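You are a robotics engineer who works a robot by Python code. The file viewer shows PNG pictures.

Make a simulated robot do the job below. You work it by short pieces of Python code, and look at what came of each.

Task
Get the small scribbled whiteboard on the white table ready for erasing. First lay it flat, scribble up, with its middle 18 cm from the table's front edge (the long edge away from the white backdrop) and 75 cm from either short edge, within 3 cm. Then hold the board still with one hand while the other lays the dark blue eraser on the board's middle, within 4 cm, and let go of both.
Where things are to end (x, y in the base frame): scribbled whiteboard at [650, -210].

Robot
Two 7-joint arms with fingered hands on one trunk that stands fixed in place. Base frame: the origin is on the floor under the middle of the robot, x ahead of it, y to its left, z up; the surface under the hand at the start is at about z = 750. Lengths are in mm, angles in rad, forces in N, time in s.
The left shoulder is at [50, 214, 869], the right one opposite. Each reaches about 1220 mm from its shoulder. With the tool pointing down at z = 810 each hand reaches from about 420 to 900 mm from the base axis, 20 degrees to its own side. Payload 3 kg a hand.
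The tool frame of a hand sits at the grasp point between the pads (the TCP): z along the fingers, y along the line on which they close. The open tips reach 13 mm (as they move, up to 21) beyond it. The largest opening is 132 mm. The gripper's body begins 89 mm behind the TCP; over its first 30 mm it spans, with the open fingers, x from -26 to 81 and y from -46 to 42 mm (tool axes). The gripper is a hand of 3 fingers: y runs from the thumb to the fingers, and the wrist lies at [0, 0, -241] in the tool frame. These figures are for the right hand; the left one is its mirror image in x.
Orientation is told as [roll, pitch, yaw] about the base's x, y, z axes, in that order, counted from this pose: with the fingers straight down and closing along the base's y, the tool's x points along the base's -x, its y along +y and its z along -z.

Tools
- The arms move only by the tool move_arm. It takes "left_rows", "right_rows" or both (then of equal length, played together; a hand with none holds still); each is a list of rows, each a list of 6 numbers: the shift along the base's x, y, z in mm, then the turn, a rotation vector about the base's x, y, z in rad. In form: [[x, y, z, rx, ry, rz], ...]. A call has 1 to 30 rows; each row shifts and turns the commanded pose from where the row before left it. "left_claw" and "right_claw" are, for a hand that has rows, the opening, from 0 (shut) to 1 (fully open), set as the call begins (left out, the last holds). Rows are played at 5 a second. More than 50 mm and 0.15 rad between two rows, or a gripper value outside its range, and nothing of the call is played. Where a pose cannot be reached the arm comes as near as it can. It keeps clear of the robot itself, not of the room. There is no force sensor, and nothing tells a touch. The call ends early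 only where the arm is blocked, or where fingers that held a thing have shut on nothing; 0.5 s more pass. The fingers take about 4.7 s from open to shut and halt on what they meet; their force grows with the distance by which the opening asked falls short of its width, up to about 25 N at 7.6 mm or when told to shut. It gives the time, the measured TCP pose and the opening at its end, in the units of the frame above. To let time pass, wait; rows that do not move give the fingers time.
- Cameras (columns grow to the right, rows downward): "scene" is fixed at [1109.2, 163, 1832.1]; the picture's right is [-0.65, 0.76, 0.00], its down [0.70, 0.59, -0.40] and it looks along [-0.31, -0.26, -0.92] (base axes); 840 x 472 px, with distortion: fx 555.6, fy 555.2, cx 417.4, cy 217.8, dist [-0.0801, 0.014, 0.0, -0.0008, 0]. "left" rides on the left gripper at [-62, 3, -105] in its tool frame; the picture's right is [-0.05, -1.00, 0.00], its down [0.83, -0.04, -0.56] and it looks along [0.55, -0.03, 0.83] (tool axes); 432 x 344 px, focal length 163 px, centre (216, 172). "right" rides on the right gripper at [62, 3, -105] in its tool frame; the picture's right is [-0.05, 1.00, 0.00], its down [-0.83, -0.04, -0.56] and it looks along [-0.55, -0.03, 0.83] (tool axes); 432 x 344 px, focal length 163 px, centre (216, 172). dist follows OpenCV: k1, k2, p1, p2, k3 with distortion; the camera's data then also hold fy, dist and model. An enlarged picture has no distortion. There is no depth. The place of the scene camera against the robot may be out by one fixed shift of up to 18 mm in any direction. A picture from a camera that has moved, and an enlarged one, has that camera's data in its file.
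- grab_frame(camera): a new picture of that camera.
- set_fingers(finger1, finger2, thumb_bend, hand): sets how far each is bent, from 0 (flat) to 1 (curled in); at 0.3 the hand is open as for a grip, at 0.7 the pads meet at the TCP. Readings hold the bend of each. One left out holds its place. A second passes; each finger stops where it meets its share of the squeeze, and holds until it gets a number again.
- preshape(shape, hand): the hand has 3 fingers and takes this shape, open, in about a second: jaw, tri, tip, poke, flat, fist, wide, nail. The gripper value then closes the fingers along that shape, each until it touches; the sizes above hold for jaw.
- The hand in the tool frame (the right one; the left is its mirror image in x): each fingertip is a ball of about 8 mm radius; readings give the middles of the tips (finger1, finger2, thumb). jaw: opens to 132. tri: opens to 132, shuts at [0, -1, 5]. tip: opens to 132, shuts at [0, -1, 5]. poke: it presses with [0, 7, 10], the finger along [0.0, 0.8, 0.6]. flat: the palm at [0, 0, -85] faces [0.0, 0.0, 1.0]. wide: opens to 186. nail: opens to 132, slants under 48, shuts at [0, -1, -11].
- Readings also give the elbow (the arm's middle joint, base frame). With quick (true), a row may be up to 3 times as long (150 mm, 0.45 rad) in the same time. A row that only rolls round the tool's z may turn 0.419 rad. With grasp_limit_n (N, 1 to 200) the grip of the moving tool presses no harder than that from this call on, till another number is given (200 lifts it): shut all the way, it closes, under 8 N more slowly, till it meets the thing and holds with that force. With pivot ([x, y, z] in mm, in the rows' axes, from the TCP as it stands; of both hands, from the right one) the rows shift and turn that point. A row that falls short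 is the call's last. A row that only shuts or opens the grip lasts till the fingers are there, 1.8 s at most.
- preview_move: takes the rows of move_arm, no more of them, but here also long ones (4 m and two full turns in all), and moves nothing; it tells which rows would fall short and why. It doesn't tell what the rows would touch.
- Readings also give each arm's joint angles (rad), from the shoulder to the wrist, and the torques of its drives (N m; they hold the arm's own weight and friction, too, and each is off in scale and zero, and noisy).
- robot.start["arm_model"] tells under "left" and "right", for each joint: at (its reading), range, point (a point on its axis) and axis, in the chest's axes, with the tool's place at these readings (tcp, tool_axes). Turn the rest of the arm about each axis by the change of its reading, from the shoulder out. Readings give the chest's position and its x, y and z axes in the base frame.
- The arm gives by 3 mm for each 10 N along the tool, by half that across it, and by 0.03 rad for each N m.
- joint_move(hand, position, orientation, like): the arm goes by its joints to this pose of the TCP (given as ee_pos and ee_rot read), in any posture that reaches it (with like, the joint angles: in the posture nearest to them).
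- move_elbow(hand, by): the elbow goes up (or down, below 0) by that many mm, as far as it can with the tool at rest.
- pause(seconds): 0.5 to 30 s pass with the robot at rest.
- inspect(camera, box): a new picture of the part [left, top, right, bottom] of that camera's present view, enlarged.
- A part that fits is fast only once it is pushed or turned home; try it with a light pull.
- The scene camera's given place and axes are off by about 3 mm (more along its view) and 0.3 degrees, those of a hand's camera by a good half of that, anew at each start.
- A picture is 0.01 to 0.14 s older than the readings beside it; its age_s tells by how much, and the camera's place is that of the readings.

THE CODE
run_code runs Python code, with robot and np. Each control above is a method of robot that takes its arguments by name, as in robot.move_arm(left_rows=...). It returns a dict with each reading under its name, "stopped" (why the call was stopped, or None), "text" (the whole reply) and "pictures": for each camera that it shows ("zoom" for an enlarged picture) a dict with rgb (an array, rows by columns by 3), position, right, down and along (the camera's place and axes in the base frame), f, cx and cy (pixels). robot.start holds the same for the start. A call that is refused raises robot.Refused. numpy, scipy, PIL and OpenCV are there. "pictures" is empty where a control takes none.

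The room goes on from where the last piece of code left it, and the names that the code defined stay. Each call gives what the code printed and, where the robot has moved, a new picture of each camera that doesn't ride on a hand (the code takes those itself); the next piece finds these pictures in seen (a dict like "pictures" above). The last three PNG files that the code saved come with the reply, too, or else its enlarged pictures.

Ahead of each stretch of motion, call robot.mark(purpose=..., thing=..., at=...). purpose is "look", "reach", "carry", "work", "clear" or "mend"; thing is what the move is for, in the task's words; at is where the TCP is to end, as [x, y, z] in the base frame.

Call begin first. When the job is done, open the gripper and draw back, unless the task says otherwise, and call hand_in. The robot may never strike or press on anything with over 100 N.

Request:
begin()

```text
The code runs in /workdir/runs/start0.
t: 0.0
left_ee_pos: [705.9, 78.6, 960.6]
left_ee_rot: [0.002, 0.002, -0.19]
left_grip_width: 131.7
left_shape: jaw
left_bend: [0.3, 0.3, 0.3]
left_fingertips: [[-11.9, 74.9, 4.3], [11.9, 73.9, 5.4], [0.0, -75.2, 3.6]]
left_joint angles: [-0.204, 0.264, 0.002, 0.22, -0.002, 0.49, 1.583]
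left_joint torques: [0.21, -18.59, 0.73, -5.76, 0.08, -0.15, -0.38]
left_elbow: [472.3, 128.4, 1325.2]
right_ee_pos: [682.2, -417.8, 1020.6]
right_ee_rot: [0.0, -0.002, -0.19]
right_grip_width: 131.8
right_shape: jaw
right_bend: [0.3, 0.3, 0.3]
right_fingertips: [[11.4, 73.7, 4.7], [-12.4, 74.4, 4.9], [0.2, -74.9, 4.1]]
right_joint angles: [0.344, 0.253, -0.021, 0.187, 0.03, 0.545, -1.693]
right_joint torques: [-0.39, -20.11, 1.65, -5.14, -0.08, -0.04, 0.09]
right_elbow: [445.7, -343.6, 1353.2]
chest position: [-0.6, -0.1, 953.4]
chest axes: [[1.0, 0.0, 0.0], [0.0, 1.0, 0.0], [0.0, 0.0, 1.0]]
at 0 s; pictures: scene
```

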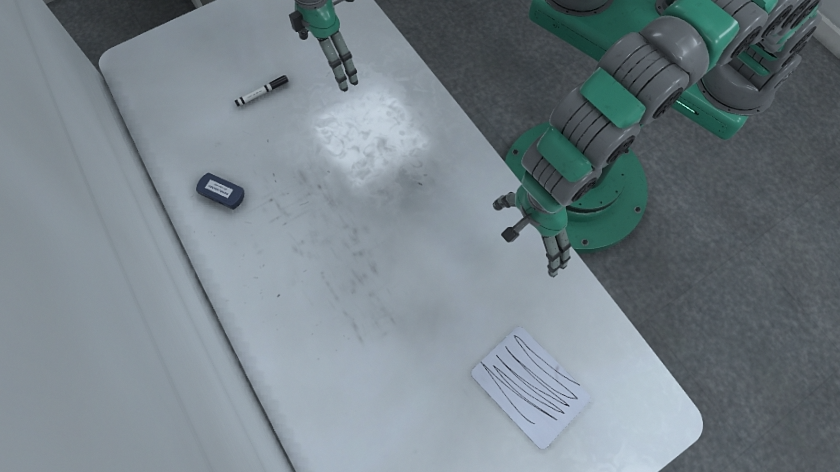

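```python
from PIL import Image
import cv2, json
s=robot.start
print(s.keys())
p=s['pictures']['scene']
print({k:v for k,v in p.items() if k!='rgb'})
print(s['arm_model'])
Image.fromarray(p['rgb']).resize((1680,944),Image.LANCZOS).save('scene.png')
z1=robot.inspect(camera='scene',box=[450,310,610,460])
z2=robot.inspect(camera='scene',box=[180,155,260,225])
print({k:v for k,v in z1['pictures']['zoom'].items() if k!='rgb'}, z1['pictures']['zoom']['rgb'].shape)
Image.fromarray(z1['pictures']['zoom']['rgb']).save('z1.png')
Image.fromarray(z2['pictures']['zoom']['rgb']).save('z2.png')
```

```text
dict_keys(['stopped', 'text', 't', 'left_ee_pos', 'left_ee_rot', 'left_grip_width', 'left_shape', 'left_bend', 'left_fingertips', 'left_joint angles', 'left_joint torques', 'left_elbow', 'right_ee_pos', 'right_ee_rot', 'right_grip_width', 'right_shape', 'right_bend', 'right_fingertips', 'right_joint angles', 'right_joint torques', 'right_elbow', 'chest position', 'chest axes', 'pictures', 'arm_model'])
{'position': array([1109.2,  163. , 1832.1]), 'right': array([-0.6454,  0.7639,  0.    ]), 'down': array([ 0.6995,  0.591 , -0.4017]), 'along': array([-0.3068, -0.2592, -0.9158]), 'f': 555.6, 'cx': 417.4, 'cy': 217.8, 'fy': 555.2, 'dist': array([-0.0801,  0.014 ,  0.    , -0.0008,  0.    ]), 'model': 'radial', 'age_s': 0.098}
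{'left': {'at': [-0.20455, 0.26372, 0.00105, 0.22044, -0.0014, 0.48956, 1.58301], 'range': [[-2.46091, 2.46091], [-0.41888, 0.64577], [-0.62832, 0.62832], [-0.29671, 0.64577], [-2.86234, 2.86234], [-0.68068, 0.68068], [-3.00197, 3.00197]], 'point': [[50.0, 213.7, -85.0], [106.7, 202.0, 138.6], [212.2, 180.2, 245.1], [471.6, 127.0, 372.7], [545.4, 111.7, 365.0], [705.6, 78.7, 249.2], [705.6, 78.7, 189.2]], 'axis': [[0.0, 0.0, 1.0], [0.6093, 2.9375, 0.0], [-1.3768, 0.2856, 1.4223], [0.8068, 3.9178, -0.0056], [-0.9743, 0.2008, 0.102], [0.6055, 2.9383, 0.0], [0.0001, 0.0, 1.0]], 'slides': [False, False, False, False, False, False, False], 'tcp': [705.6, 78.7, 7.8], 'tool_axes': [[-0.9818, 0.1898, 0.0001], [0.1898, 0.9818, 0.0], [-0.0001, 0.0, -1.0]]}, 'right': {'at': [0.34366, 0.2536, -0.02059, 0.1871, 0.02967, 0.54402, -1.69332], 'range': [[-2.46091, 2.46091], [-0.41888, 0.64577], [-0.62832, 0.62832], [-0.29671, 0.64577], [-2.86234, 2.86234], [-0.68068, 0.68068], [-3.00197, 3.00197]], 'point': [[50.0, -213.8, -85.0], [102.6, -232.6, 139.6], [201.4, -266.3, 249.3], [446.2, -341.5, 398.8], [518.1, -364.8, 403.4], [681.4, -417.7, 307.3], [681.3, -417.7, 247.3]], 'axis': [[0.0, 0.0, -1.0], [1.0109, 2.8245, 0.0], [1.3636, -0.4881, -1.3792], [1.2401, 3.8011, -0.119], [0.9495, -0.3078, 0.061], [0.9253, 2.8537, -0.0004], [-0.0002, -0.0001, -1.0]], 'slides': [False, False, False, False, False, False, False], 'tcp': [681.3, -417.7, 66.0], 'tool_axes': [[-0.9818, 0.1899, 0.0002], [0.1899, 0.9818, -0.0001], [-0.0002, -0.0001, -1.0]]}}
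{'position': array([1109.2,  163. , 1832.1]), 'right': array([-0.6454,  0.7639,  0.    ]), 'down': array([ 0.6995,  0.591 , -0.4017]), 'along': array([-0.3068, -0.2592, -0.9158]), 'f': 1687.6, 'cx': 70.0, 'cy': -281.0, 'age_s': 0.098} (475, 840, 3)
at 0 s; pictures: scene.png, z1.png, z2.png
```

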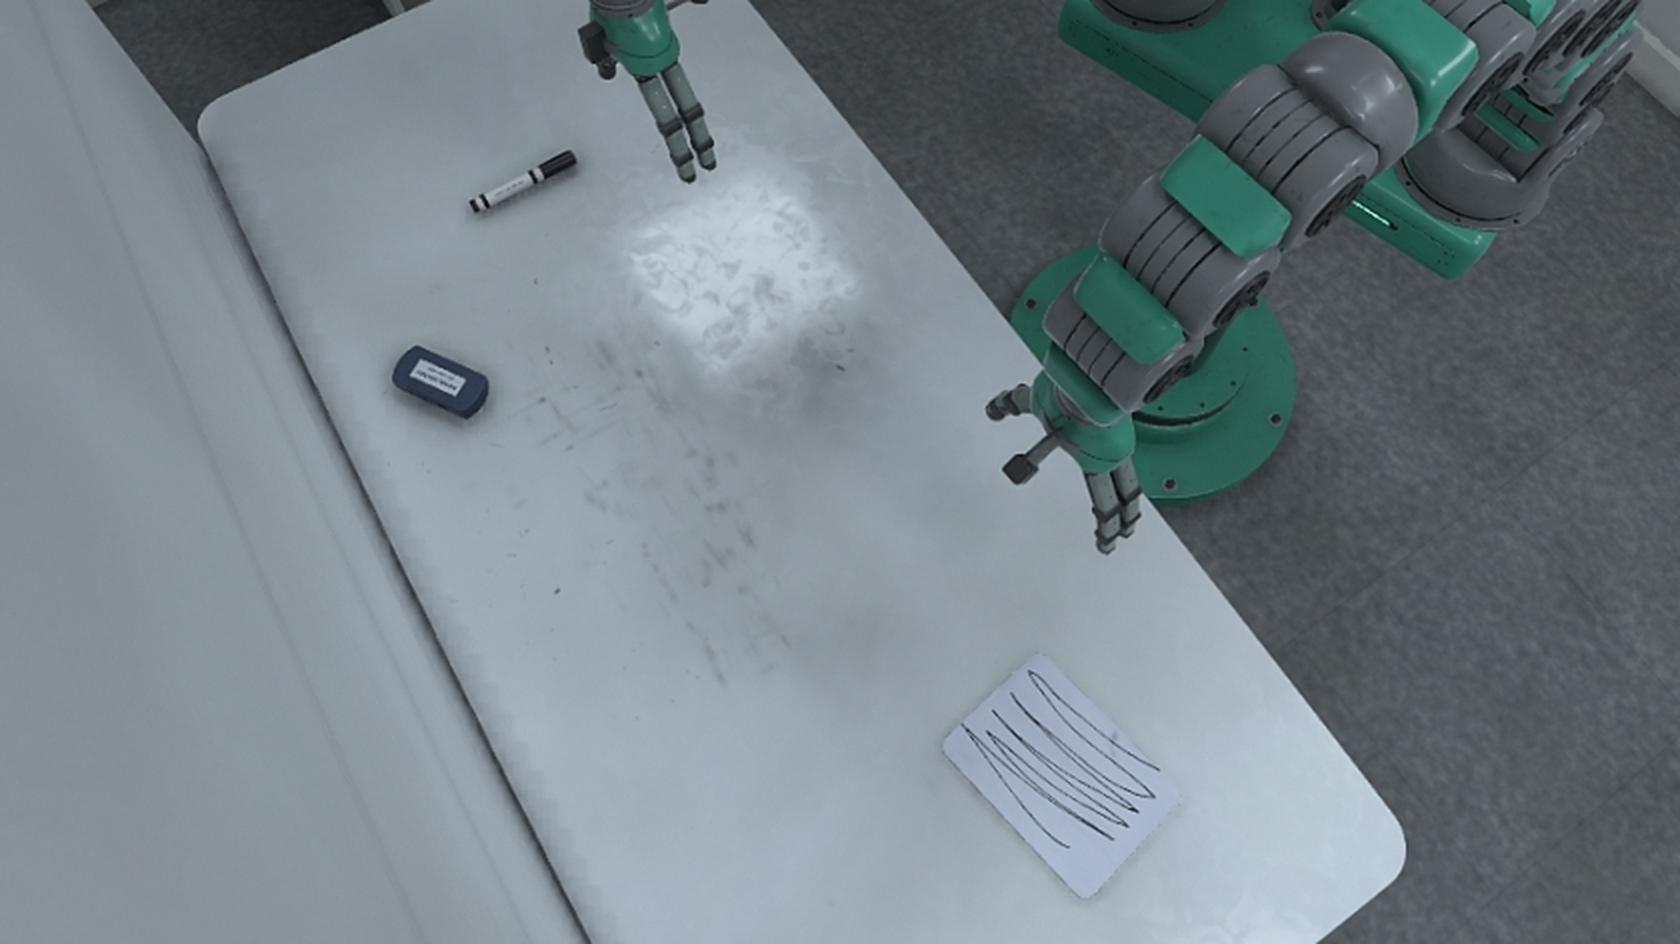

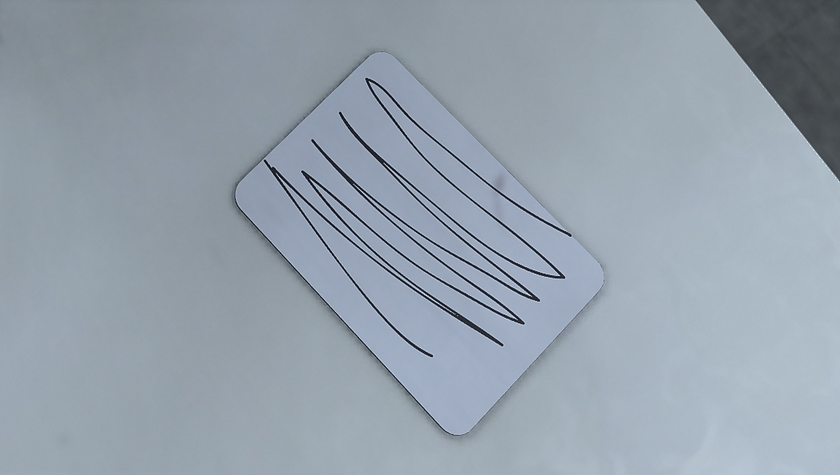

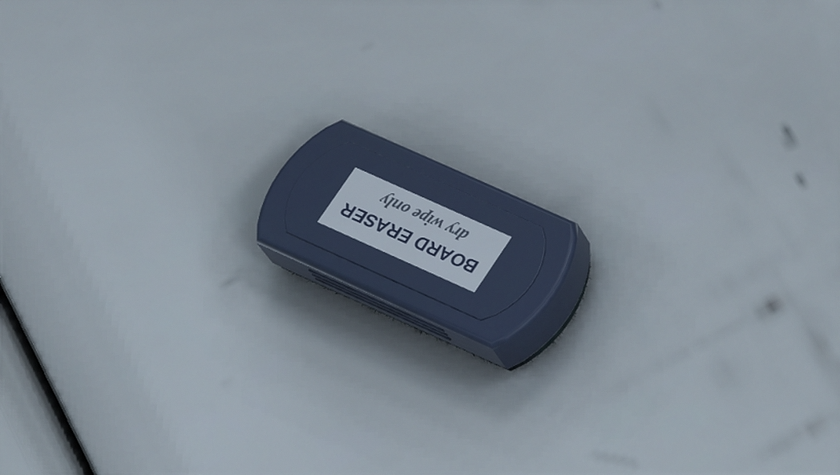

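```python
def ray(p,u,v):
    f=p['f']; fy=p.get('fy',f)
    if 'dist' in p:
        K=np.array([[f,0,p['cx']],[0,fy,p['cy']],[0,0,1]])
        x,y=cv2.undistortPoints(np.array([[[u,v]]],float),K,np.array(p['dist'])).ravel()
    else:
        x,y=(u-p['cx'])/f,(v-p['cy'])/fy
    return np.array(p['along'])+x*np.array(p['right'])+y*np.array(p['down'])
def hit(p,u,v,z=750):
    d=ray(p,u,v); o=np.array(p['position']); return o+d*(z-o[2])/d[2]
def proj(p,X):
    d=np.array(X,float)-p['position']; zc=d@p['along']; x=d@p['right']/zc; y=d@p['down']/zc
    if 'dist' in p:
        k1,k2,p1,p2,k3=p['dist']; r2=x*x+y*y; g=1+k1*r2+k2*r2*r2
        x,y=x*g+2*p1*x*y+p2*(r2+2*x*x), y*g+p1*(r2+2*y*y)+2*p2*x*y
    return np.array([p['cx']+p['f']*x,p['cy']+p.get('fy',p['f'])*y])
np.set_printoptions(precision=1,suppress=True)
Z1=z1['pictures']['zoom'];Z2=z2['pictures']['zoom'];P0=p
for uv in [(380,44),(228,196),(456,443),(611,275)]: print('board',hit(Z1,*uv,753))
for uv in [(343,121),(257,241),(497,348),(577,224)]: print('eraser top',hit(Z2,*uv,778))
for uv in [(511,371),(590,260)]: print('eraser bot',hit(Z2,*uv,750))
for uv in [(750,0),(1010,322),(1200,562),(1390,810),(1400,875),(1320,940),(200,115),(385,15),(590,940),(300,350)]: print('edge',hit(p,uv[0]/2,uv[1]/2))
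for uv in [(472,206),(575,157)]: print('marker',hit(p,uv[0]/2,uv[1]/2,758))
L=robot.grab_frame(camera='left')['pictures']['left'];R=robot.grab_frame(camera='right')['pictures']['right']
Image.fromarray(L['rgb']).resize((1296,1032),Image.LANCZOS).save('L.png')
Image.fromarray(R['rgb']).resize((1296,1032),Image.LANCZOS).save('R.png')
z3=robot.inspect(camera='scene',box=[465,360,545,455])
Z3=z3['pictures']['zoom']
Image.fromarray(Z3['rgb']).save('z3.png')
```

```text
board [793.4 157.5 753. ]
board [931.5 141.4 753. ]
board [956.2 330.7 753. ]
board [817.6 348.7 753. ]
eraser top [ 967.1 -551.   778. ]
eraser top [1013.3 -539.   778. ]
eraser top [ 989.5 -452.9  778. ]
eraser top [ 943.7 -466.   778. ]
eraser bot [ 988.9 -459.7  750. ]
eraser bot [ 945.5 -469.7  750. ]
edge [ 343.7 -628.2  750. ]
edge [514.5 -83.2 750. ]
edge [613.5 233.3 750. ]
edge [702.9 511.4 750. ]
edge [748.3 548.9 750. ]
edge [844.7 518.8 750. ]
edge [  925.8 -1040.8   750. ]
edge [ 666.7 -983.3  750. ]
edge [1268.6    9.   750. ]
edge [1053.5 -669.   750. ]
marker [ 799.2 -657.   758. ]
marker [ 671.6 -614.1  758. ]
at 0 s; pictures: L.png, R.png, z3.png
```

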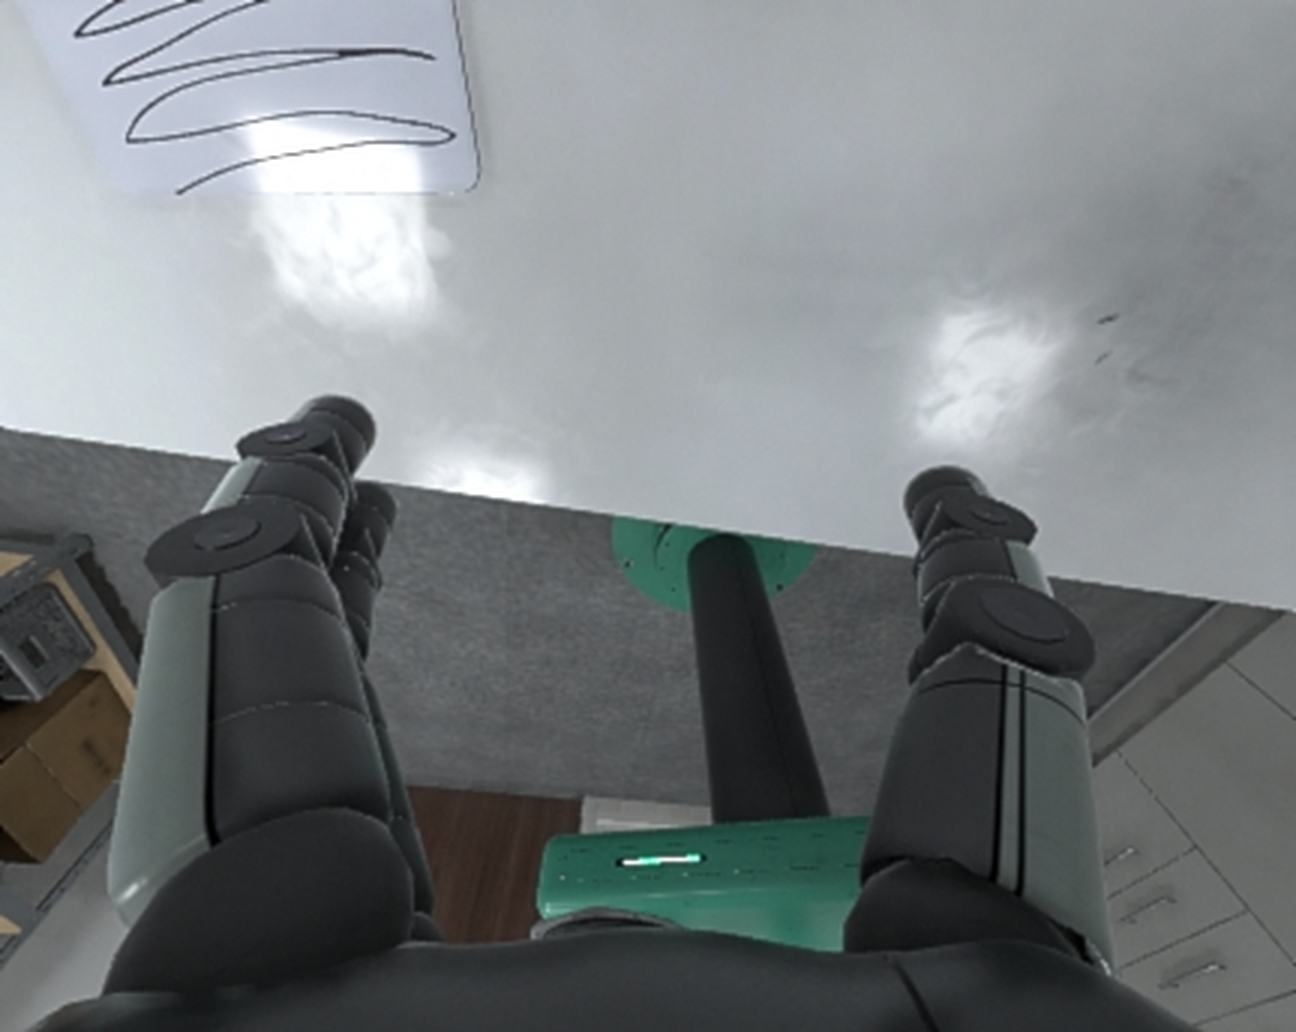

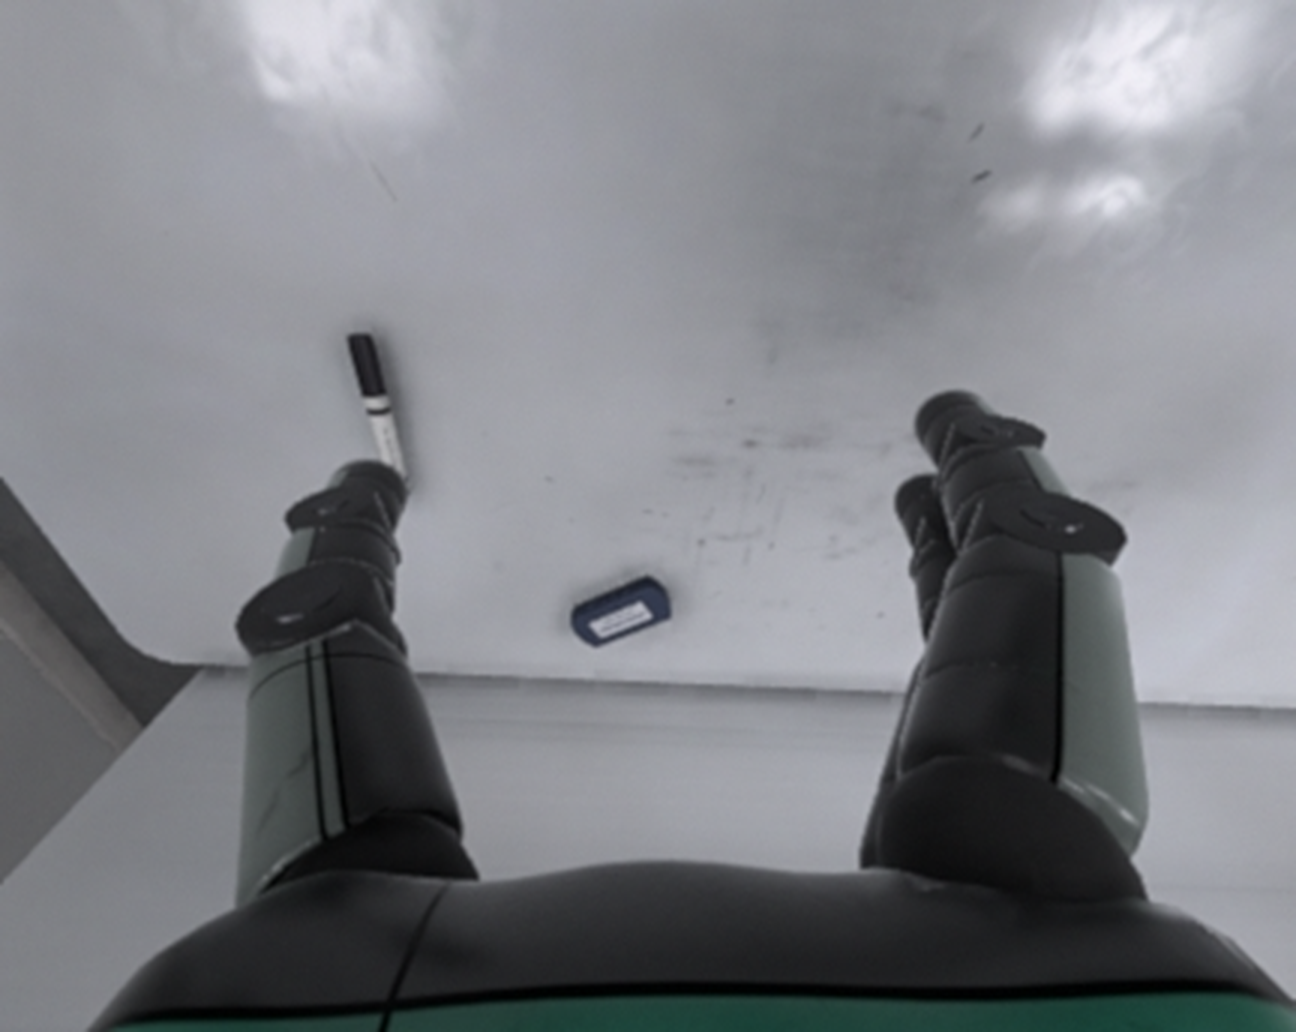

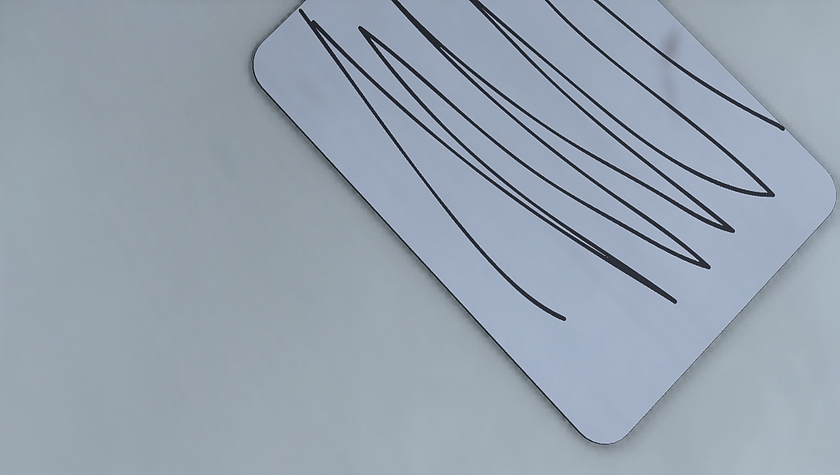

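```python
def zoom(cam,box,name=None):
    Z=robot.inspect(camera=cam,box=[int(b) for b in box])['pictures']['zoom']
    if name: Image.fromarray(Z['rgb']).save(name)
    return Z
A=zoom('left',[333,82,405,140],'a.png')
B=zoom('right',[291,23,363,81],'b.png')
C=zoom('scene',[352,140,492,219],'c.png')
print(A['rgb'].shape,B['rgb'].shape,A['f'],B['f'],C['f'])
```

```text
(344, 432, 3) (344, 432, 3) 969.3 969.3 3325.4
at 0 s; pictures: a.png, b.png, c.png
```

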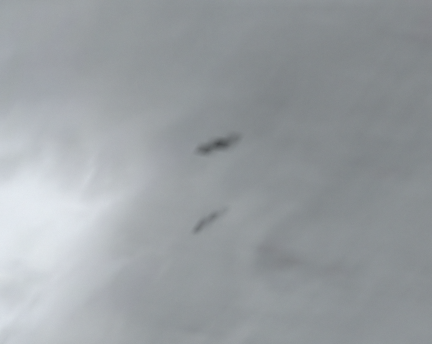

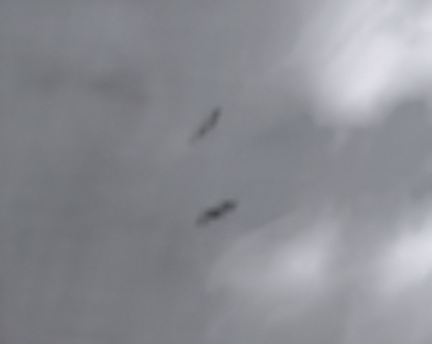

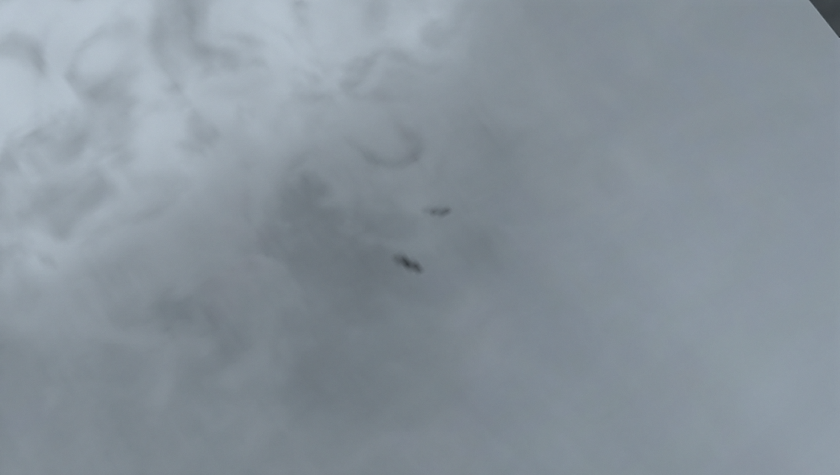

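```python
def tri(obs):
    Am=np.zeros((3,3));b=np.zeros(3);Ms=[]
    for p,u,v in obs:
        d=ray(p,u,v);d/=np.linalg.norm(d);M=np.eye(3)-np.outer(d,d);Am+=M;b+=M@p['position'];Ms.append((M,p['position']))
    X=np.linalg.solve(Am,b);return X,[round(float(np.linalg.norm(M@(X-o))),1) for M,o in Ms]
print(tri([(A,218,144.5),(B,216,212.5)]),hit(A,218,144.5),hit(B,216,212.5),hit(C,408,263.5))
print(tri([(A,208,220),(B,208,124)]),hit(C,439,211))
D=zoom('left',[110,20,182,78],'a.png')
E=zoom('right',[171,175,243,233],'b.png')
F=zoom('scene',[470,200,610,279],'c.png')
from scipy.spatial.transform import Rotation as Rot
R0=np.diag([-1.,1,-1])
def Rtool(rpy): return Rot.from_euler('xyz',rpy).as_matrix()@R0
def tips(r,h): return np.array(r[h+'_ee_pos'])+np.array(r[h+'_fingertips'])@Rtool(r[h+'_ee_rot']).T
for t in tips(s,'left'): print(t,proj(F,t))
```

```text
(array([ 663.8, -197.5,  751.2]), [1.7, 1.7]) [ 661.8 -198.1  750. ] [ 665.5 -197.4  750. ] [ 680.9 -191.2  750. ]
(array([ 639.9, -202.8,  751.3]), [1.5, 1.5]) [ 656.9 -196.5  750. ]
[731.7 149.9 956.4] [521.4 392.5]
[708.2 153.4 955.4] [578.1 340.8]
[691.7   4.8 956.8] [191.1  -7.7]
at 0 s; pictures: a.png, b.png, c.png
```

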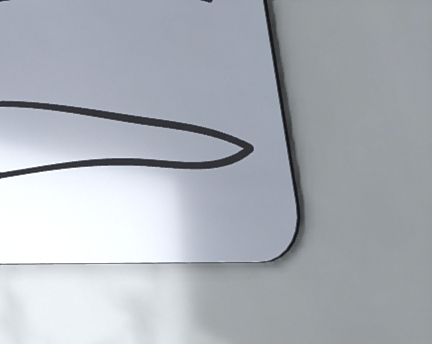

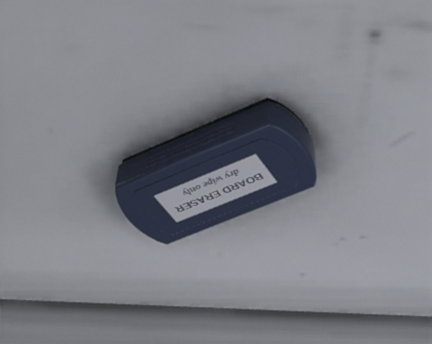

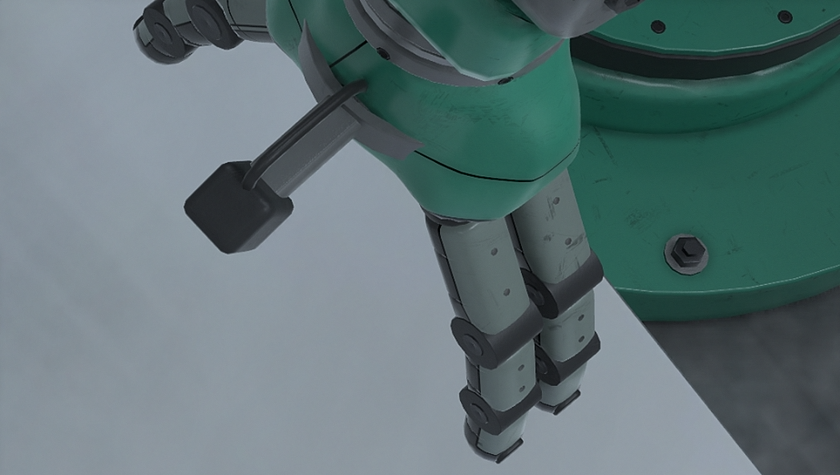

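```python
from scipy.optimize import least_squares
def sh(p,d):
    q=dict(p);q['position']=np.array(p['position'])+d;return q
pairs=[((C,408,263.5),np.array([663.8,-197.5,751.2])),((C,439,211),np.array([639.9,-202.8,751.3])),((Z1,368,79),hit(D,251,148,753.5)),((F,494,438),tips(s,'left')[0]),((F,553,389),tips(s,'left')[1])]
def res(d):
    o=[]
    for (p,u,v),X in pairs: o+=list((hit(sh(p,d),u,v,X[2])-X)[:2])
    return o+list(d*0.05)
r=least_squares(res,np.zeros(3));print(r.x,np.array(res(r.x)));DS=r.x
# eraser label corners
for a,b in [((356,167),(154,195)),((318,222),(179,222)),((475,292),(277,182)),((511,237),(255,154))]:
    print(tri([(sh(Z2,DS),*a),(E,*b)]))
for a,b in [((343,121),(116,185)),((257,241),(167,243)),((497,348),(315,184)),((577,224),(272,123))]:
    print('corner',tri([(sh(Z2,DS),*a),(E,*b)]))
for uv in [(380,44),(228,196),(456,443),(611,275)]: print('board',hit(sh(Z1,DS),*uv,753.5))
for uv in [(750,0),(1010,322),(1200,562),(1390,810),(1385,888),(1320,940),(225,92),(385,15),(590,940),(300,350)]: print('edge',hit(sh(P0,DS),uv[0]/2,uv[1]/2))
print(D['position'],hit(D,290,160,753.5))
print(D['rgb'][100,272:292].mean(1))
```

```text
[-11.   -2.1  13.9] [ 1.  -0.   0.7  0.  -0.4  0.  -0.7 -0.5 -0.6  0.5 -0.6 -0.1  0.7]
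(array([ 962.1, -548. ,  774.1]), [0.9, 0.9])
(array([ 983.4, -541.2,  775. ]), [1.2, 1.2])
(array([ 967.5, -484.5,  774.6]), [0.7, 0.7])
(array([ 946.7, -490.7,  774.1]), [0.8, 0.8])
corner (array([ 953.2, -565.8,  771.4]), [1.0, 1.0])
corner (array([1000.4, -553.2,  771.9]), [1.0, 1.0])
corner (array([ 976.1, -466.4,  771.7]), [0.4, 0.4])
corner (array([ 929.6, -478. ,  773.5]), [1.0, 1.0])
board [778.4 155.3 753.5]
board [918.2 139.  753.5]
board [943.2 330.6 753.5]
board [802.9 348.9 753.5]
edge [ 322.9 -640.6  750. ]
edge [495.8 -88.5 750. ]
edge [596.  232.1 750. ]
edge [686.6 513.7 750. ]
edge [751.9 546.2 750. ]
edge [830.3 521.2 750. ]
edge [  868.6 -1063.6   750. ]
edge [  650.  -1000.2   750. ]
edge [1259.6    4.9  750. ]
edge [1041.8 -681.8  750. ]
[ 766.3   69.9 1065.2] [798.6 153.7 753.5]
[166.7 164.7 166.3 166.7 168.  169.3 167.7  86.3  24.7  23.3  32.   66.3
  67.   70.   70.   81.  109.7 125.7 131.  134. ]
at 0 s; pictures: none, as the robot has not moved
```

```python
cur={h:(np.array(s[h+'_ee_pos'],float),Rtool(s[h+'_ee_rot'])) for h in('left','right')}
def row(a,b): return list(map(float,np.r_[b[0]-a[0],Rot.from_matrix(b[1]@a[1].T).as_rotvec()]))
def Rz(a): return Rot.from_euler('z',a,degrees=True).as_matrix()
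def lean(az,t): # fingers point toward azimuth az by t degrees
    a=np.radians(az);return Rot.from_rotvec(np.radians(t)*np.array([np.sin(a),-np.cos(a),0])).as_matrix()
def pose(X,yaw,az=0,t=0): return (np.array(X,float),lean(az,t)@Rz(yaw)@R0)
print(pose([0,0,0],0,0,30)[1])
def pv(h,ps):
    ps=[cur[h]]+ps
    return robot.preview_move(**{h+'_rows':[row(a,b) for a,b in zip(ps,ps[1:])]})
for yaw in (15.3,-74.7,105.3):
  for t in (0,10,20,30):
    r=pv('right',[pose([950,-510,840],yaw,-18,t),pose([965,-516,767],yaw,-18,t)])
    print(yaw,t,r['text'])
print(r.keys())
```

```text
[[-0.9  0.   0.5]
 [ 0.   1.   0. ]
 [-0.5  0.  -0.9]]
15.3 0 right hand would fall short: row 1, 2 (row 1: joint 6 at its end (1 is at the shoulder); short by 205.0 mm and 0.279 rad; no clear posture reaches the last pose from here)
right fingertips at the last pose, as now bent (base frame): [[933.0, -448.0, 761.0], [956.0, -441.0, 761.0], [984.0, -588.0, 762.0]]
15.3 10 right hand would fall short: row 1, 2 (row 1: joint 6 at its end (1 is at the shoulder); short by 163.0 mm and 0.244 rad; no clear posture reaches the last pose from here; it does with the tool turned by [0.14, -0.506, 0.052] rad about the base axes)
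right fingertips at the last pose, as now bent (base frame): [[935.0, -448.0, 752.0], [957.0, -442.0, 756.0], [984.0, -588.0, 769.0]]
15.3 20 right hand would fall short: row 1, 2 (row 1: the arm can't take that pose from this posture; short by 91.0 mm and 0.157 rad; no clear posture reaches the last pose from here; it does with the tool turned by [0.052, -0.244, 0.052] rad about the base axes)
right fingertips at the last pose, as now bent (base frame): [[938.0, -449.0, 744.0], [960.0, -442.0, 751.0], [983.0, -588.0, 776.0]]
15.3 30 right hand would fall short: row 2 (row 2: the arm can't take that pose from this posture; short by 26.0 mm and 0.0 rad; no clear posture reaches the last pose from here; it does with the tool turned by [-0.227, -0.07, -0.105] rad about the base axes)
right fingertips at the last pose, as now bent (base frame): [[942.0, -451.0, 737.0], [962.0, -443.0, 747.0], [980.0, -587.0, 783.0]]
-74.7 0 right hand would fall short: row 1, 2 (row 1: joint 6 at its end (1 is at the shoulder); short by 205.0 mm and 0.681 rad; no clear posture reaches the last pose from here)
right fingertips at the last pose, as now bent (base frame): [[1032.0, -485.0, 761.0], [1039.0, -508.0, 761.0], [892.0, -536.0, 762.0]]
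-74.7 10 right hand would fall short: row 1, 2 (row 1: the arm can't take that pose from this posture; short by 163.0 mm and 0.541 rad; no clear posture reaches the last pose from here; it does with the tool turned by [0.14, -0.506, 0.052] rad about the base axes)
right fingertips at the last pose, as now bent (base frame): [[1032.0, -485.0, 771.0], [1038.0, -508.0, 773.0], [893.0, -536.0, 751.0]]
-74.7 20 right hand would fall short: row 1, 2 (row 1: the arm can't take that pose from this posture; short by 89.0 mm and 0.314 rad; no clear posture reaches the last pose from here; it does with the tool turned by [0.052, -0.244, 0.052] rad about the base axes)
right fingertips at the last pose, as now bent (base frame): [[1031.0, -484.0, 780.0], [1036.0, -507.0, 785.0], [897.0, -537.0, 741.0]]
-74.7 30 right hand would fall short: row 2 (row 2: the arm can't take that pose from this posture; short by 25.0 mm and 0.0 rad; no clear posture reaches the last pose from here; it does with the tool turned by [0.052, -0.244, 0.07] rad about the base axes)
right fingertips at the last pose, as now bent (base frame): [[1028.0, -483.0, 789.0], [1032.0, -506.0, 796.0], [902.0, -539.0, 731.0]]
105.3 0 right hand would fall short: row 1, 2 (row 1: joint 6 at its end (1 is at the shoulder); short by 201.0 mm and 1.204 rad; no clear posture reaches the last pose from here)
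right fingertips at the last pose, as now bent (base frame): [[896.0, -547.0, 761.0], [890.0, -524.0, 761.0], [1036.0, -496.0, 762.0]]
105.3 10 right hand would fall short: row 1, 2 (row 1: joint 6 at its end (1 is at the shoulder); short by 161.0 mm and 0.977 rad; no clear posture reaches the last pose from here; it does with the tool turned by [0.14, -0.506, 0.052] rad about the base axes)
right fingertips at the last pose, as now bent (base frame): [[897.0, -548.0, 752.0], [891.0, -524.0, 749.0], [1036.0, -496.0, 773.0]]
105.3 20 right hand would fall short: row 1, 2 (row 1: joint 7 at its end (1 is at the shoulder); short by 101.0 mm and 0.628 rad; no clear posture reaches the last pose from here; it does with the tool turned by [0.052, -0.244, 0.052] rad about the base axes)
right fingertips at the last pose, as now bent (base frame): [[901.0, -549.0, 743.0], [895.0, -526.0, 738.0], [1034.0, -495.0, 784.0]]
105.3 30 right hand would fall short: row 1, 2 (row 1: joint 7 at its end (1 is at the shoulder); short by 78.0 mm and 0.471 rad; no clear posture reaches the last pose from here; it does with the tool turned by [0.052, -0.244, 0.07] rad about the base axes)
right fingertips at the last pose, as now bent (base frame): [[905.0, -550.0, 734.0], [901.0, -527.0, 728.0], [1030.0, -494.0, 794.0]]
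dict_keys(['stopped', 'text', 'right hand would fall short', 'right fingertips at the last pose, as now bent (base frame)', 'pictures'])
at 0 s; pictures: scene
```

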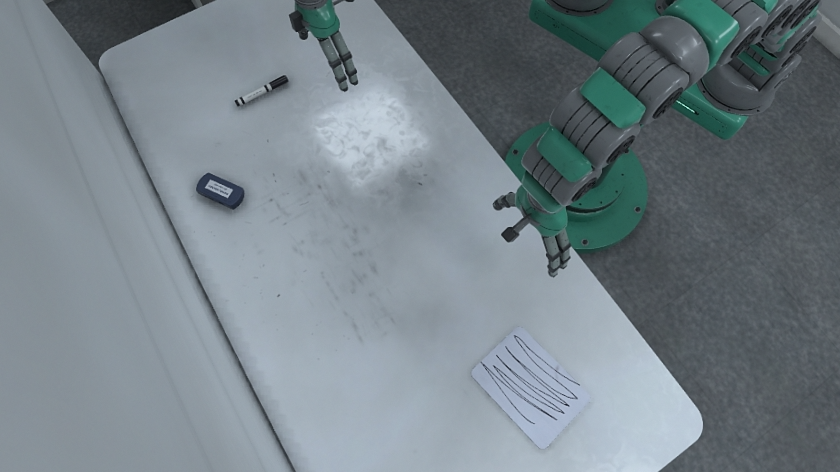

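```python
AM=s['arm_model'];CH=np.array(s['chest position'])
def fk(h,q,full=False):
    m=AM[h];Rm=np.eye(3);t=np.zeros(3);pts=[]
    for i in range(7):
        pt=np.array(m['point'][i]);pts.append(Rm@pt+t+CH)
        Ri=Rot.from_rotvec(np.array(m['axis'][i])*(q[i]-m['at'][i])).as_matrix()
        t=t+Rm@(pt-Ri@pt);Rm=Rm@Ri
    X=Rm@np.array(m['tcp'])+t+CH;Rt=Rm@np.array(m['tool_axes']).T
    return (X,Rt,pts) if full else (X,Rt)
def ik(h,P,q0=None):
    m=AM[h];rg=np.array(m['range']);q0=np.array(m['at']) if q0 is None else q0
    def f(q):
        X,Rt=fk(h,q);return np.r_[X-P[0],300*Rot.from_matrix(Rt@P[1].T).as_rotvec(),0.5*q[2]]
    r=least_squares(f,q0,bounds=(rg[:,0],rg[:,1]));return r.x,np.linalg.norm(r.fun[:6])
np.set_printoptions(precision=2,suppress=True,linewidth=150)
def short(r): return r['text'].split('\n')[0][:200]
for az in (15.3,7):
  for t in (36,40,44,48):
    P=pose([965,-516,770],az-180,az,t);W=P[0]-241*P[1][:,2]
    print(az,t,ik('right',P,np.array([.3,.4,0,.1,0,.3,1])),np.linalg.norm(W-[50,-214,869]))
    print('    ',short(pv('right',[pose([780,-470,930],-90,az,t/2),pose([930,-520,820],az-180,az,t),P])))
for az,t in ((0,0),(-97,30),(-80,30),(-70,30),(-60,30),(-40,30),(-7,10),(-7,15)):
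    P=pose([870,318,770],az,az,t);W=P[0]-241*P[1][:,2]
    print('L',az,t,ik('left',P),np.linalg.norm(W-[50,214,869]),short(pv('left',[P])))
```

```text
15.3 36 (array([ 0.41,  0.52,  0.03, -0.05,  0.4 ,  0.39,  0.83]), np.float64(83.66993595232768)) 854.5409803225681
     right hand would fall short: row 3 (row 3: the arm can't take that pose from this posture; short by 28.0 mm and 0.0 rad; no clear posture reaches the last pose from here; it does with the tool turned 
15.3 40 (array([ 0.42,  0.53,  0.03, -0.05,  0.46,  0.37,  0.79]), np.float64(77.74973473282881)) 843.2114682441869
     every row is in reach
15.3 44 (array([ 0.43,  0.53,  0.04, -0.05,  0.52,  0.36,  0.75]), np.float64(72.64557517680726)) 832.5628220338383
     every row is in reach
15.3 48 (array([ 0.44,  0.54,  0.04, -0.04,  0.6 ,  0.34,  0.69]), np.float64(68.44320584949457)) 822.6743232487604
     every row is in reach
7 36 (array([ 0.39,  0.52,  0.02, -0.05,  0.32,  0.38,  1.  ]), np.float64(74.47619735483846)) 843.110225117918
     every row is in reach
7 40 (array([ 0.4 ,  0.53,  0.03, -0.05,  0.37,  0.36,  0.97]), np.float64(67.38621297008221)) 830.5325216862334
     every row is in reach
7 44 (array([ 0.41,  0.53,  0.03, -0.05,  0.42,  0.34,  0.92]), np.float64(61.11458394193319)) 818.6739612796141
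     every row is in reach
7 48 (array([ 0.42,  0.54,  0.03, -0.05,  0.49,  0.32,  0.87]), np.float64(55.775093946052735)) 807.6252152940814
     every row is in reach
L 0 0 (array([ 0.13,  0.49,  0.  , -0.04, -0.  ,  0.58,  1.44]), np.float64(50.56281838764999)) 838.677530401286 left hand would fall short: row 1 (row 1: the arm can't take that pose from this posture; short by 31.0 mm and 0.017 rad; no clear posture reaches the last pose from here; it does with the tool turned
L -97 30 (array([ 0.26,  0.5 ,  0.04, -0.03,  0.48,  0.6 , -0.32]), np.float64(84.11273024018628)) 871.0533830774538 left hand would fall short: row 1 (row 1: the arm can't take that pose from this posture; short by 64.0 mm and 0.279 rad; no clear posture reaches the last pose from here; it does with the tool turned
L -80 30 (array([ 0.27,  0.5 ,  0.05, -0.03,  0.51,  0.57, -0.07]), np.float64(57.76784722110841)) 836.7436097354872 left hand would fall short: row 1 (row 1: the arm can't take that pose from this posture; short by 23.0 mm and 0.087 rad; no clear posture reaches the last pose from here; it does with the tool turned
L -70 30 (array([ 0.27,  0.5 ,  0.05, -0.03,  0.51,  0.55,  0.08]), np.float64(41.71163236253445)) 815.926120984966 every row is in reach
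L -60 30 (array([ 0.26,  0.5 ,  0.05, -0.03,  0.5 ,  0.53,  0.23]), np.float64(25.705400924936622)) 795.4049663552946 every row is in reach
L -40 30 (array([0.3 , 0.47, 0.  , 0.03, 0.45, 0.44, 0.52]), np.float64(4.0219554062962754e-13)) 757.9565459722774 every row is in reach
L -7 10 (array([ 0.14,  0.49,  0.  , -0.04,  0.05,  0.54,  1.31]), np.float64(19.571551469775383)) 798.1507651674318 every row is in reach
L -7 15 (array([ 0.15,  0.49,  0.01, -0.04,  0.07,  0.52,  1.3 ]), np.float64(4.442084384936458)) 777.8521395243664 every row is in reach
at 0 s; pictures: scene
```

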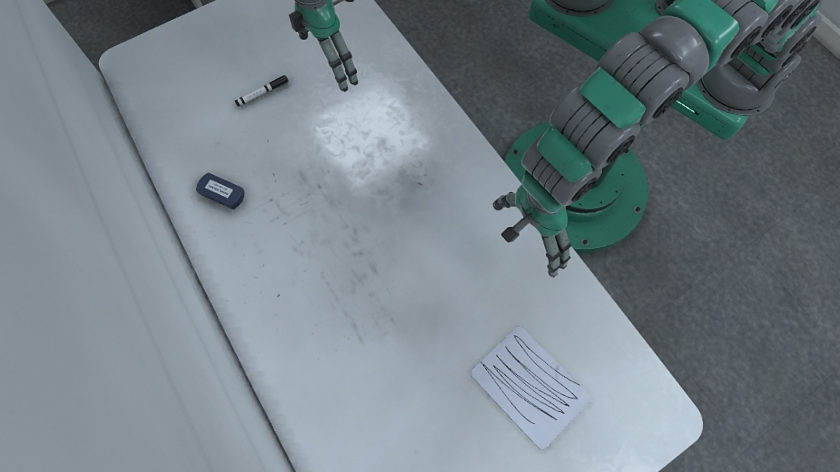

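```python
G=zoom('scene',[270,20,410,99])
Image.fromarray(G['rgb'][200:460,330:590]).resize((1040,1040),Image.BICUBIC).save('a.png')
H=zoom('left',[70,122,150,186]);I=zoom('left',[280,145,360,209])
Image.fromarray(np.hstack([H['rgb'],I['rgb']])).resize((1728,688),Image.BICUBIC).save('b.png')
Image.fromarray(F['rgb'][275:475,430:630]).resize((1000,1000),Image.BICUBIC).save('c.png')
for t in tips(s,'right'): print(t,(proj(sh(G,DS),t)-[330,200])*4)
for t in tips(s,'left'): print(t,(proj(sh(F,DS),t)-[430,275])*5,proj(H,t)*2,proj(I,t)*2+[864,0])
BC=np.array([860.7,243.5,753.5]);U=np.array([.127,.992,0]);V=np.array([.992,-.127,0])
for uv in [(564,277),(539,300),(523,323),(502,345),(432,356),(571,235)]:
    X=hit(sh(Z1,DS),*uv,753.5)-BC;print(X@U,X@V)
```

```text
[ 684.93 -343.28 1015.88] [681.08 653.41]
[ 708.44 -347.08 1015.72] [441.27 815.99]
[ 667.87 -491.32 1016.5 ] [-500.6  -429.58]
[731.72 149.91 956.43] [320.44 831.22] [443.58 195.09] [-950.02  -52.31]
[708.16 153.43 955.37] [602.63 573.29] [563.6 492.5] [-830.   245.1]
[691.69   4.76 956.85] [-1309.03 -1163.75] [2617.26  450.91] [1223.66  203.51]
78.38062932715494 -48.39310481755722
76.86420055109215 -26.80216017439699
79.07975346636685 -9.488438435250544
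78.837357700909 9.458943263495316
54.32890406145704 45.467833223099554
64.90873646433403 -70.64511929549737
at 0 s; pictures: a.png, b.png, c.png
```

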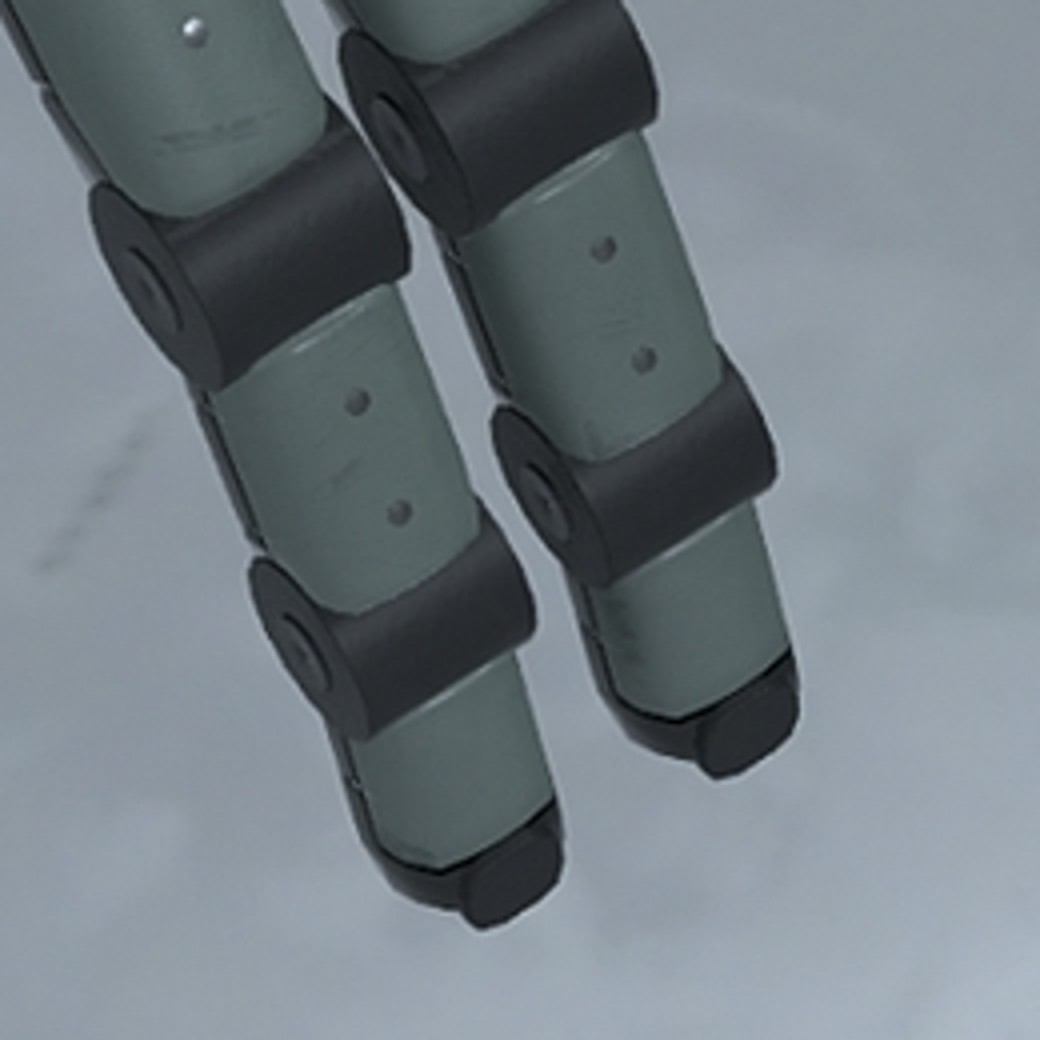

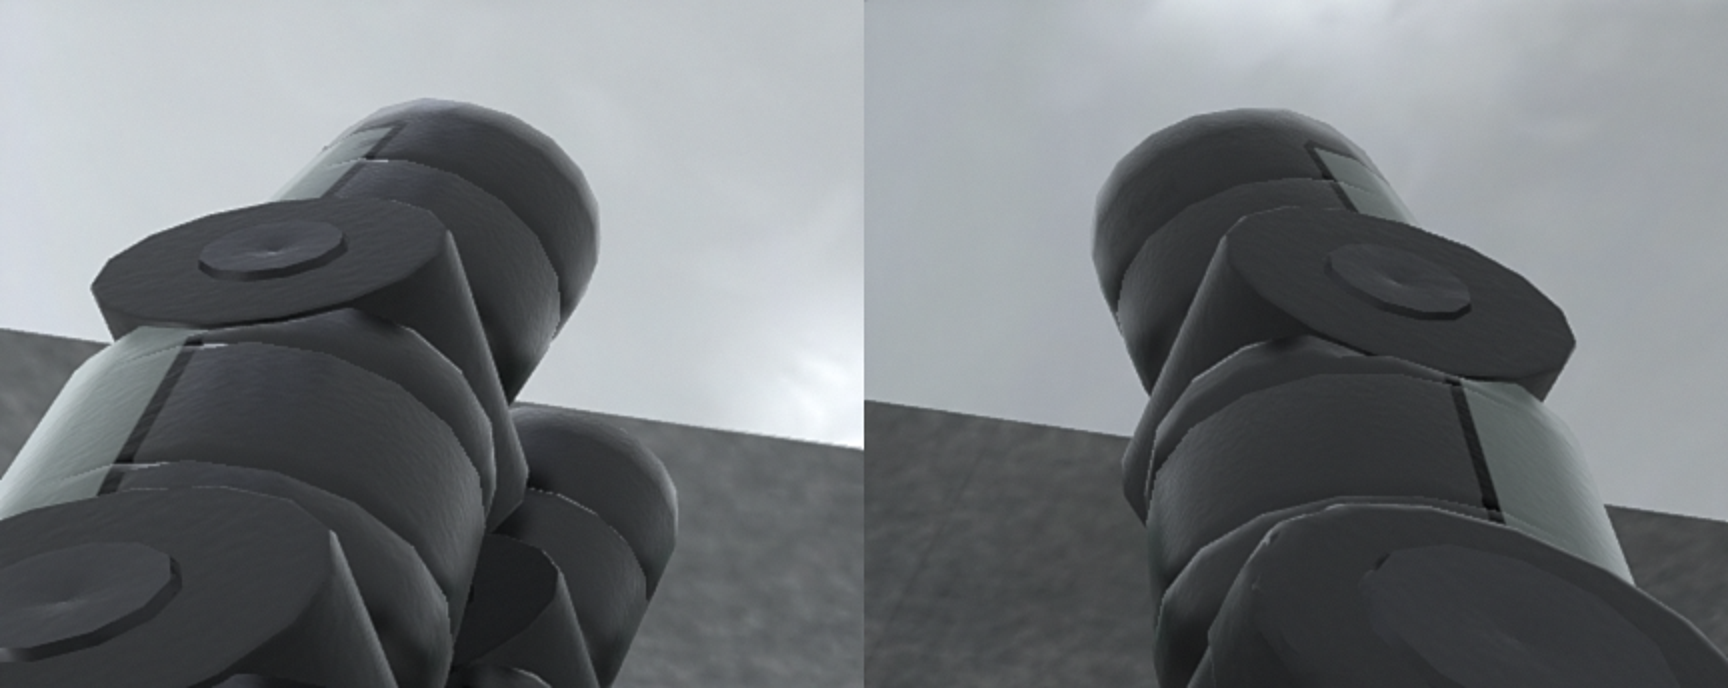

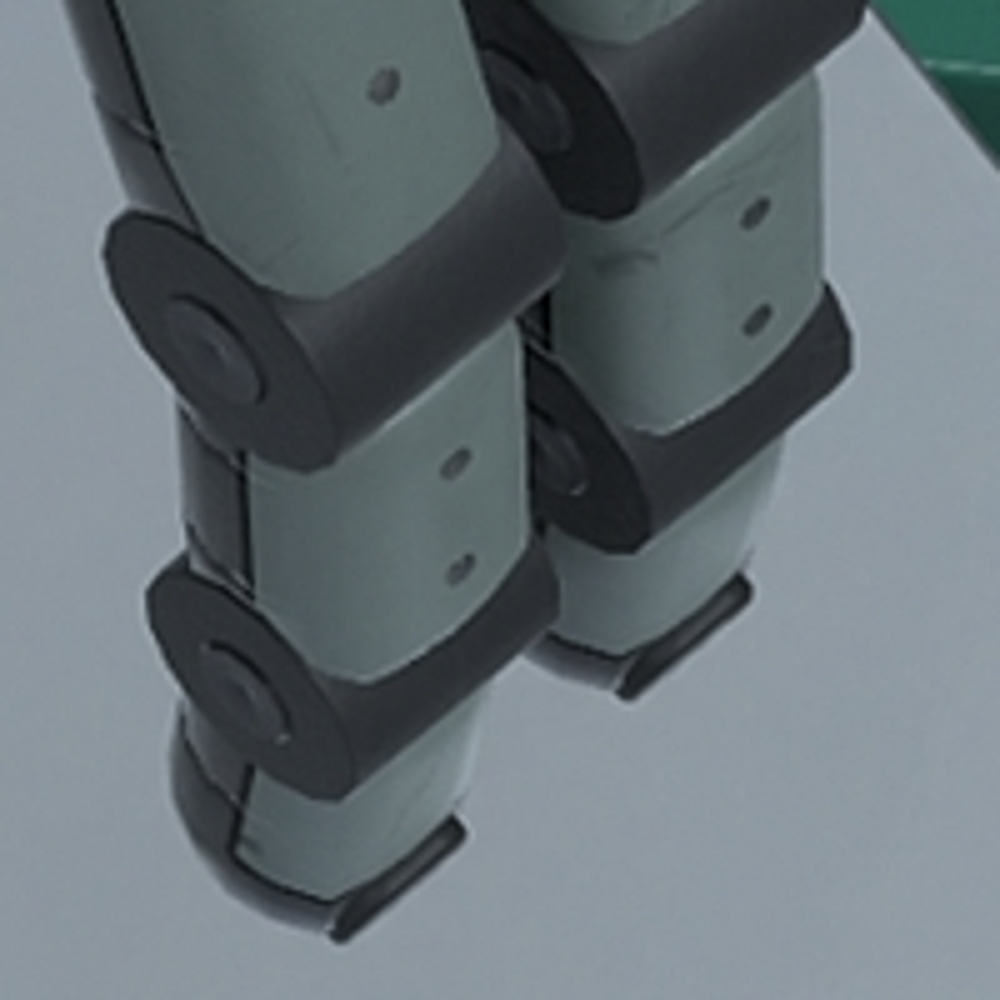

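```python
Rr=Rtool(s['right_ee_rot']);tr=tips(s,'right');tl=tips(s,'left')
for y in (6,7,8,9):
  for z in (2,4,6,8):
    print(y,z,(proj(sh(G,DS),tr[1]+Rr@[0,y,z])-[330,200])*4,(proj(sh(F,DS),tl[0]+Rr@[0,y,z])-[430,275])*5)
def Rx(a): return Rot.from_euler('x',a,degrees=True).as_matrix()
def press_pose(thumb_pt,az,t,th=np.array([0,-42,11.]),fg=np.array([12,42,12.])):
    # both thumb and lower finger at the same height
    Rb=pose([0,0,0],az,az,t)[1]
    from scipy.optimize import brentq
    b=brentq(lambda b:(Rb@Rx(b)@(fg-th))[2],-30,30);Rm=Rb@Rx(b)
    return (thumb_pt-Rm@th,Rm),b
for az,t,u in ((-97,15,76),(-97,20,76),(-90,20,66),(-90,25,66),(-85,20,58),(-85,25,58),(-80,25,52)):
    P,b=press_pose(BC+u*U-58*V+[0,0,8],az,t)
    f=P[0]+P[1]@[12,42,12]-BC
    print(az,t,round(b,1),'finger uv',round(f@U),round(f@V),P[0],P[0]-241*P[1][:,2],short(pv('left',[(P[0]+[0,0,40],P[1]),P])))
```

```text
6 2 [489.27 880.72] [387.15 921.02]
6 4 [492.29 896.38] [379.05 931.76]
6 6 [495.3  911.99] [370.98 942.46]
6 8 [498.3  927.55] [362.94 953.12]
7 2 [496.77 888.89] [399.62 934.2 ]
7 4 [499.78 904.55] [391.49 944.92]
7 6 [502.78 920.15] [383.4 955.6]
7 8 [505.76 935.69] [375.33 966.23]
8 2 [504.28 897.07] [412.11 947.38]
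8 4 [507.27 912.72] [403.95 958.08]
8 6 [510.26 928.31] [395.83 968.74]
8 8 [513.23 943.84] [387.74 979.35]
9 2 [511.78 905.25] [424.6  960.58]
9 4 [514.77 920.89] [416.41 971.25]
9 6 [517.74 936.47] [408.26 981.89]
9 8 [520.7 952. ] [400.15 992.48]
-97 15 -2.9 finger uv 89 26 [854.32 324.58 774.15] [ 849.91  387.88 1006.64] left hand would fall short: row 1, 2 (row 1: joint 6 at its end (1 is at the shoulder); short by 19.0 mm and 0.087 rad; no clear posture reaches the last pose from here; it does with the tool turned b
-97 20 -3.7 finger uv 89 26 [854.29 325.87 774.34] [ 849.04  409.39 1000.34] left hand would fall short: row 1, 2 (row 1: joint 6 at its end (1 is at the shoulder); short by 23.0 mm and 0.105 rad; no clear posture reaches the last pose from here; it does with the tool turned b
-90 20 -3.7 finger uv 89 24 [852.76 321.01 774.34] [ 837.36  403.27 1000.34] left hand would fall short: row 1 (row 1: the arm can't take that pose from this posture; short by 5.0 mm and 0.017 rad; another posture of the arm reaches the last pose)
-90 25 -4.5 finger uv 90 23 [852.55 322.37 774.43] [833.64 423.9  992.17] left hand would fall short: row 1, 2 (row 1: the arm can't take that pose from this posture; short by 6.0 mm and 0.017 rad; no clear posture reaches the last pose from here; it does with the tool turn
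-85 20 -3.7 finger uv 88 21 [851.18 316.65 774.34] [ 828.67  397.25 1000.34] every row is in reach
-85 25 -4.5 finger uv 89 21 [850.86 317.98 774.43] [823.16 417.48 992.17] every row is in reach
-80 25 -4.5 finger uv 90 18 [849.11 315.51 774.43] [812.85 412.22 992.17] every row is in reach
at 0 s; pictures: scene
```

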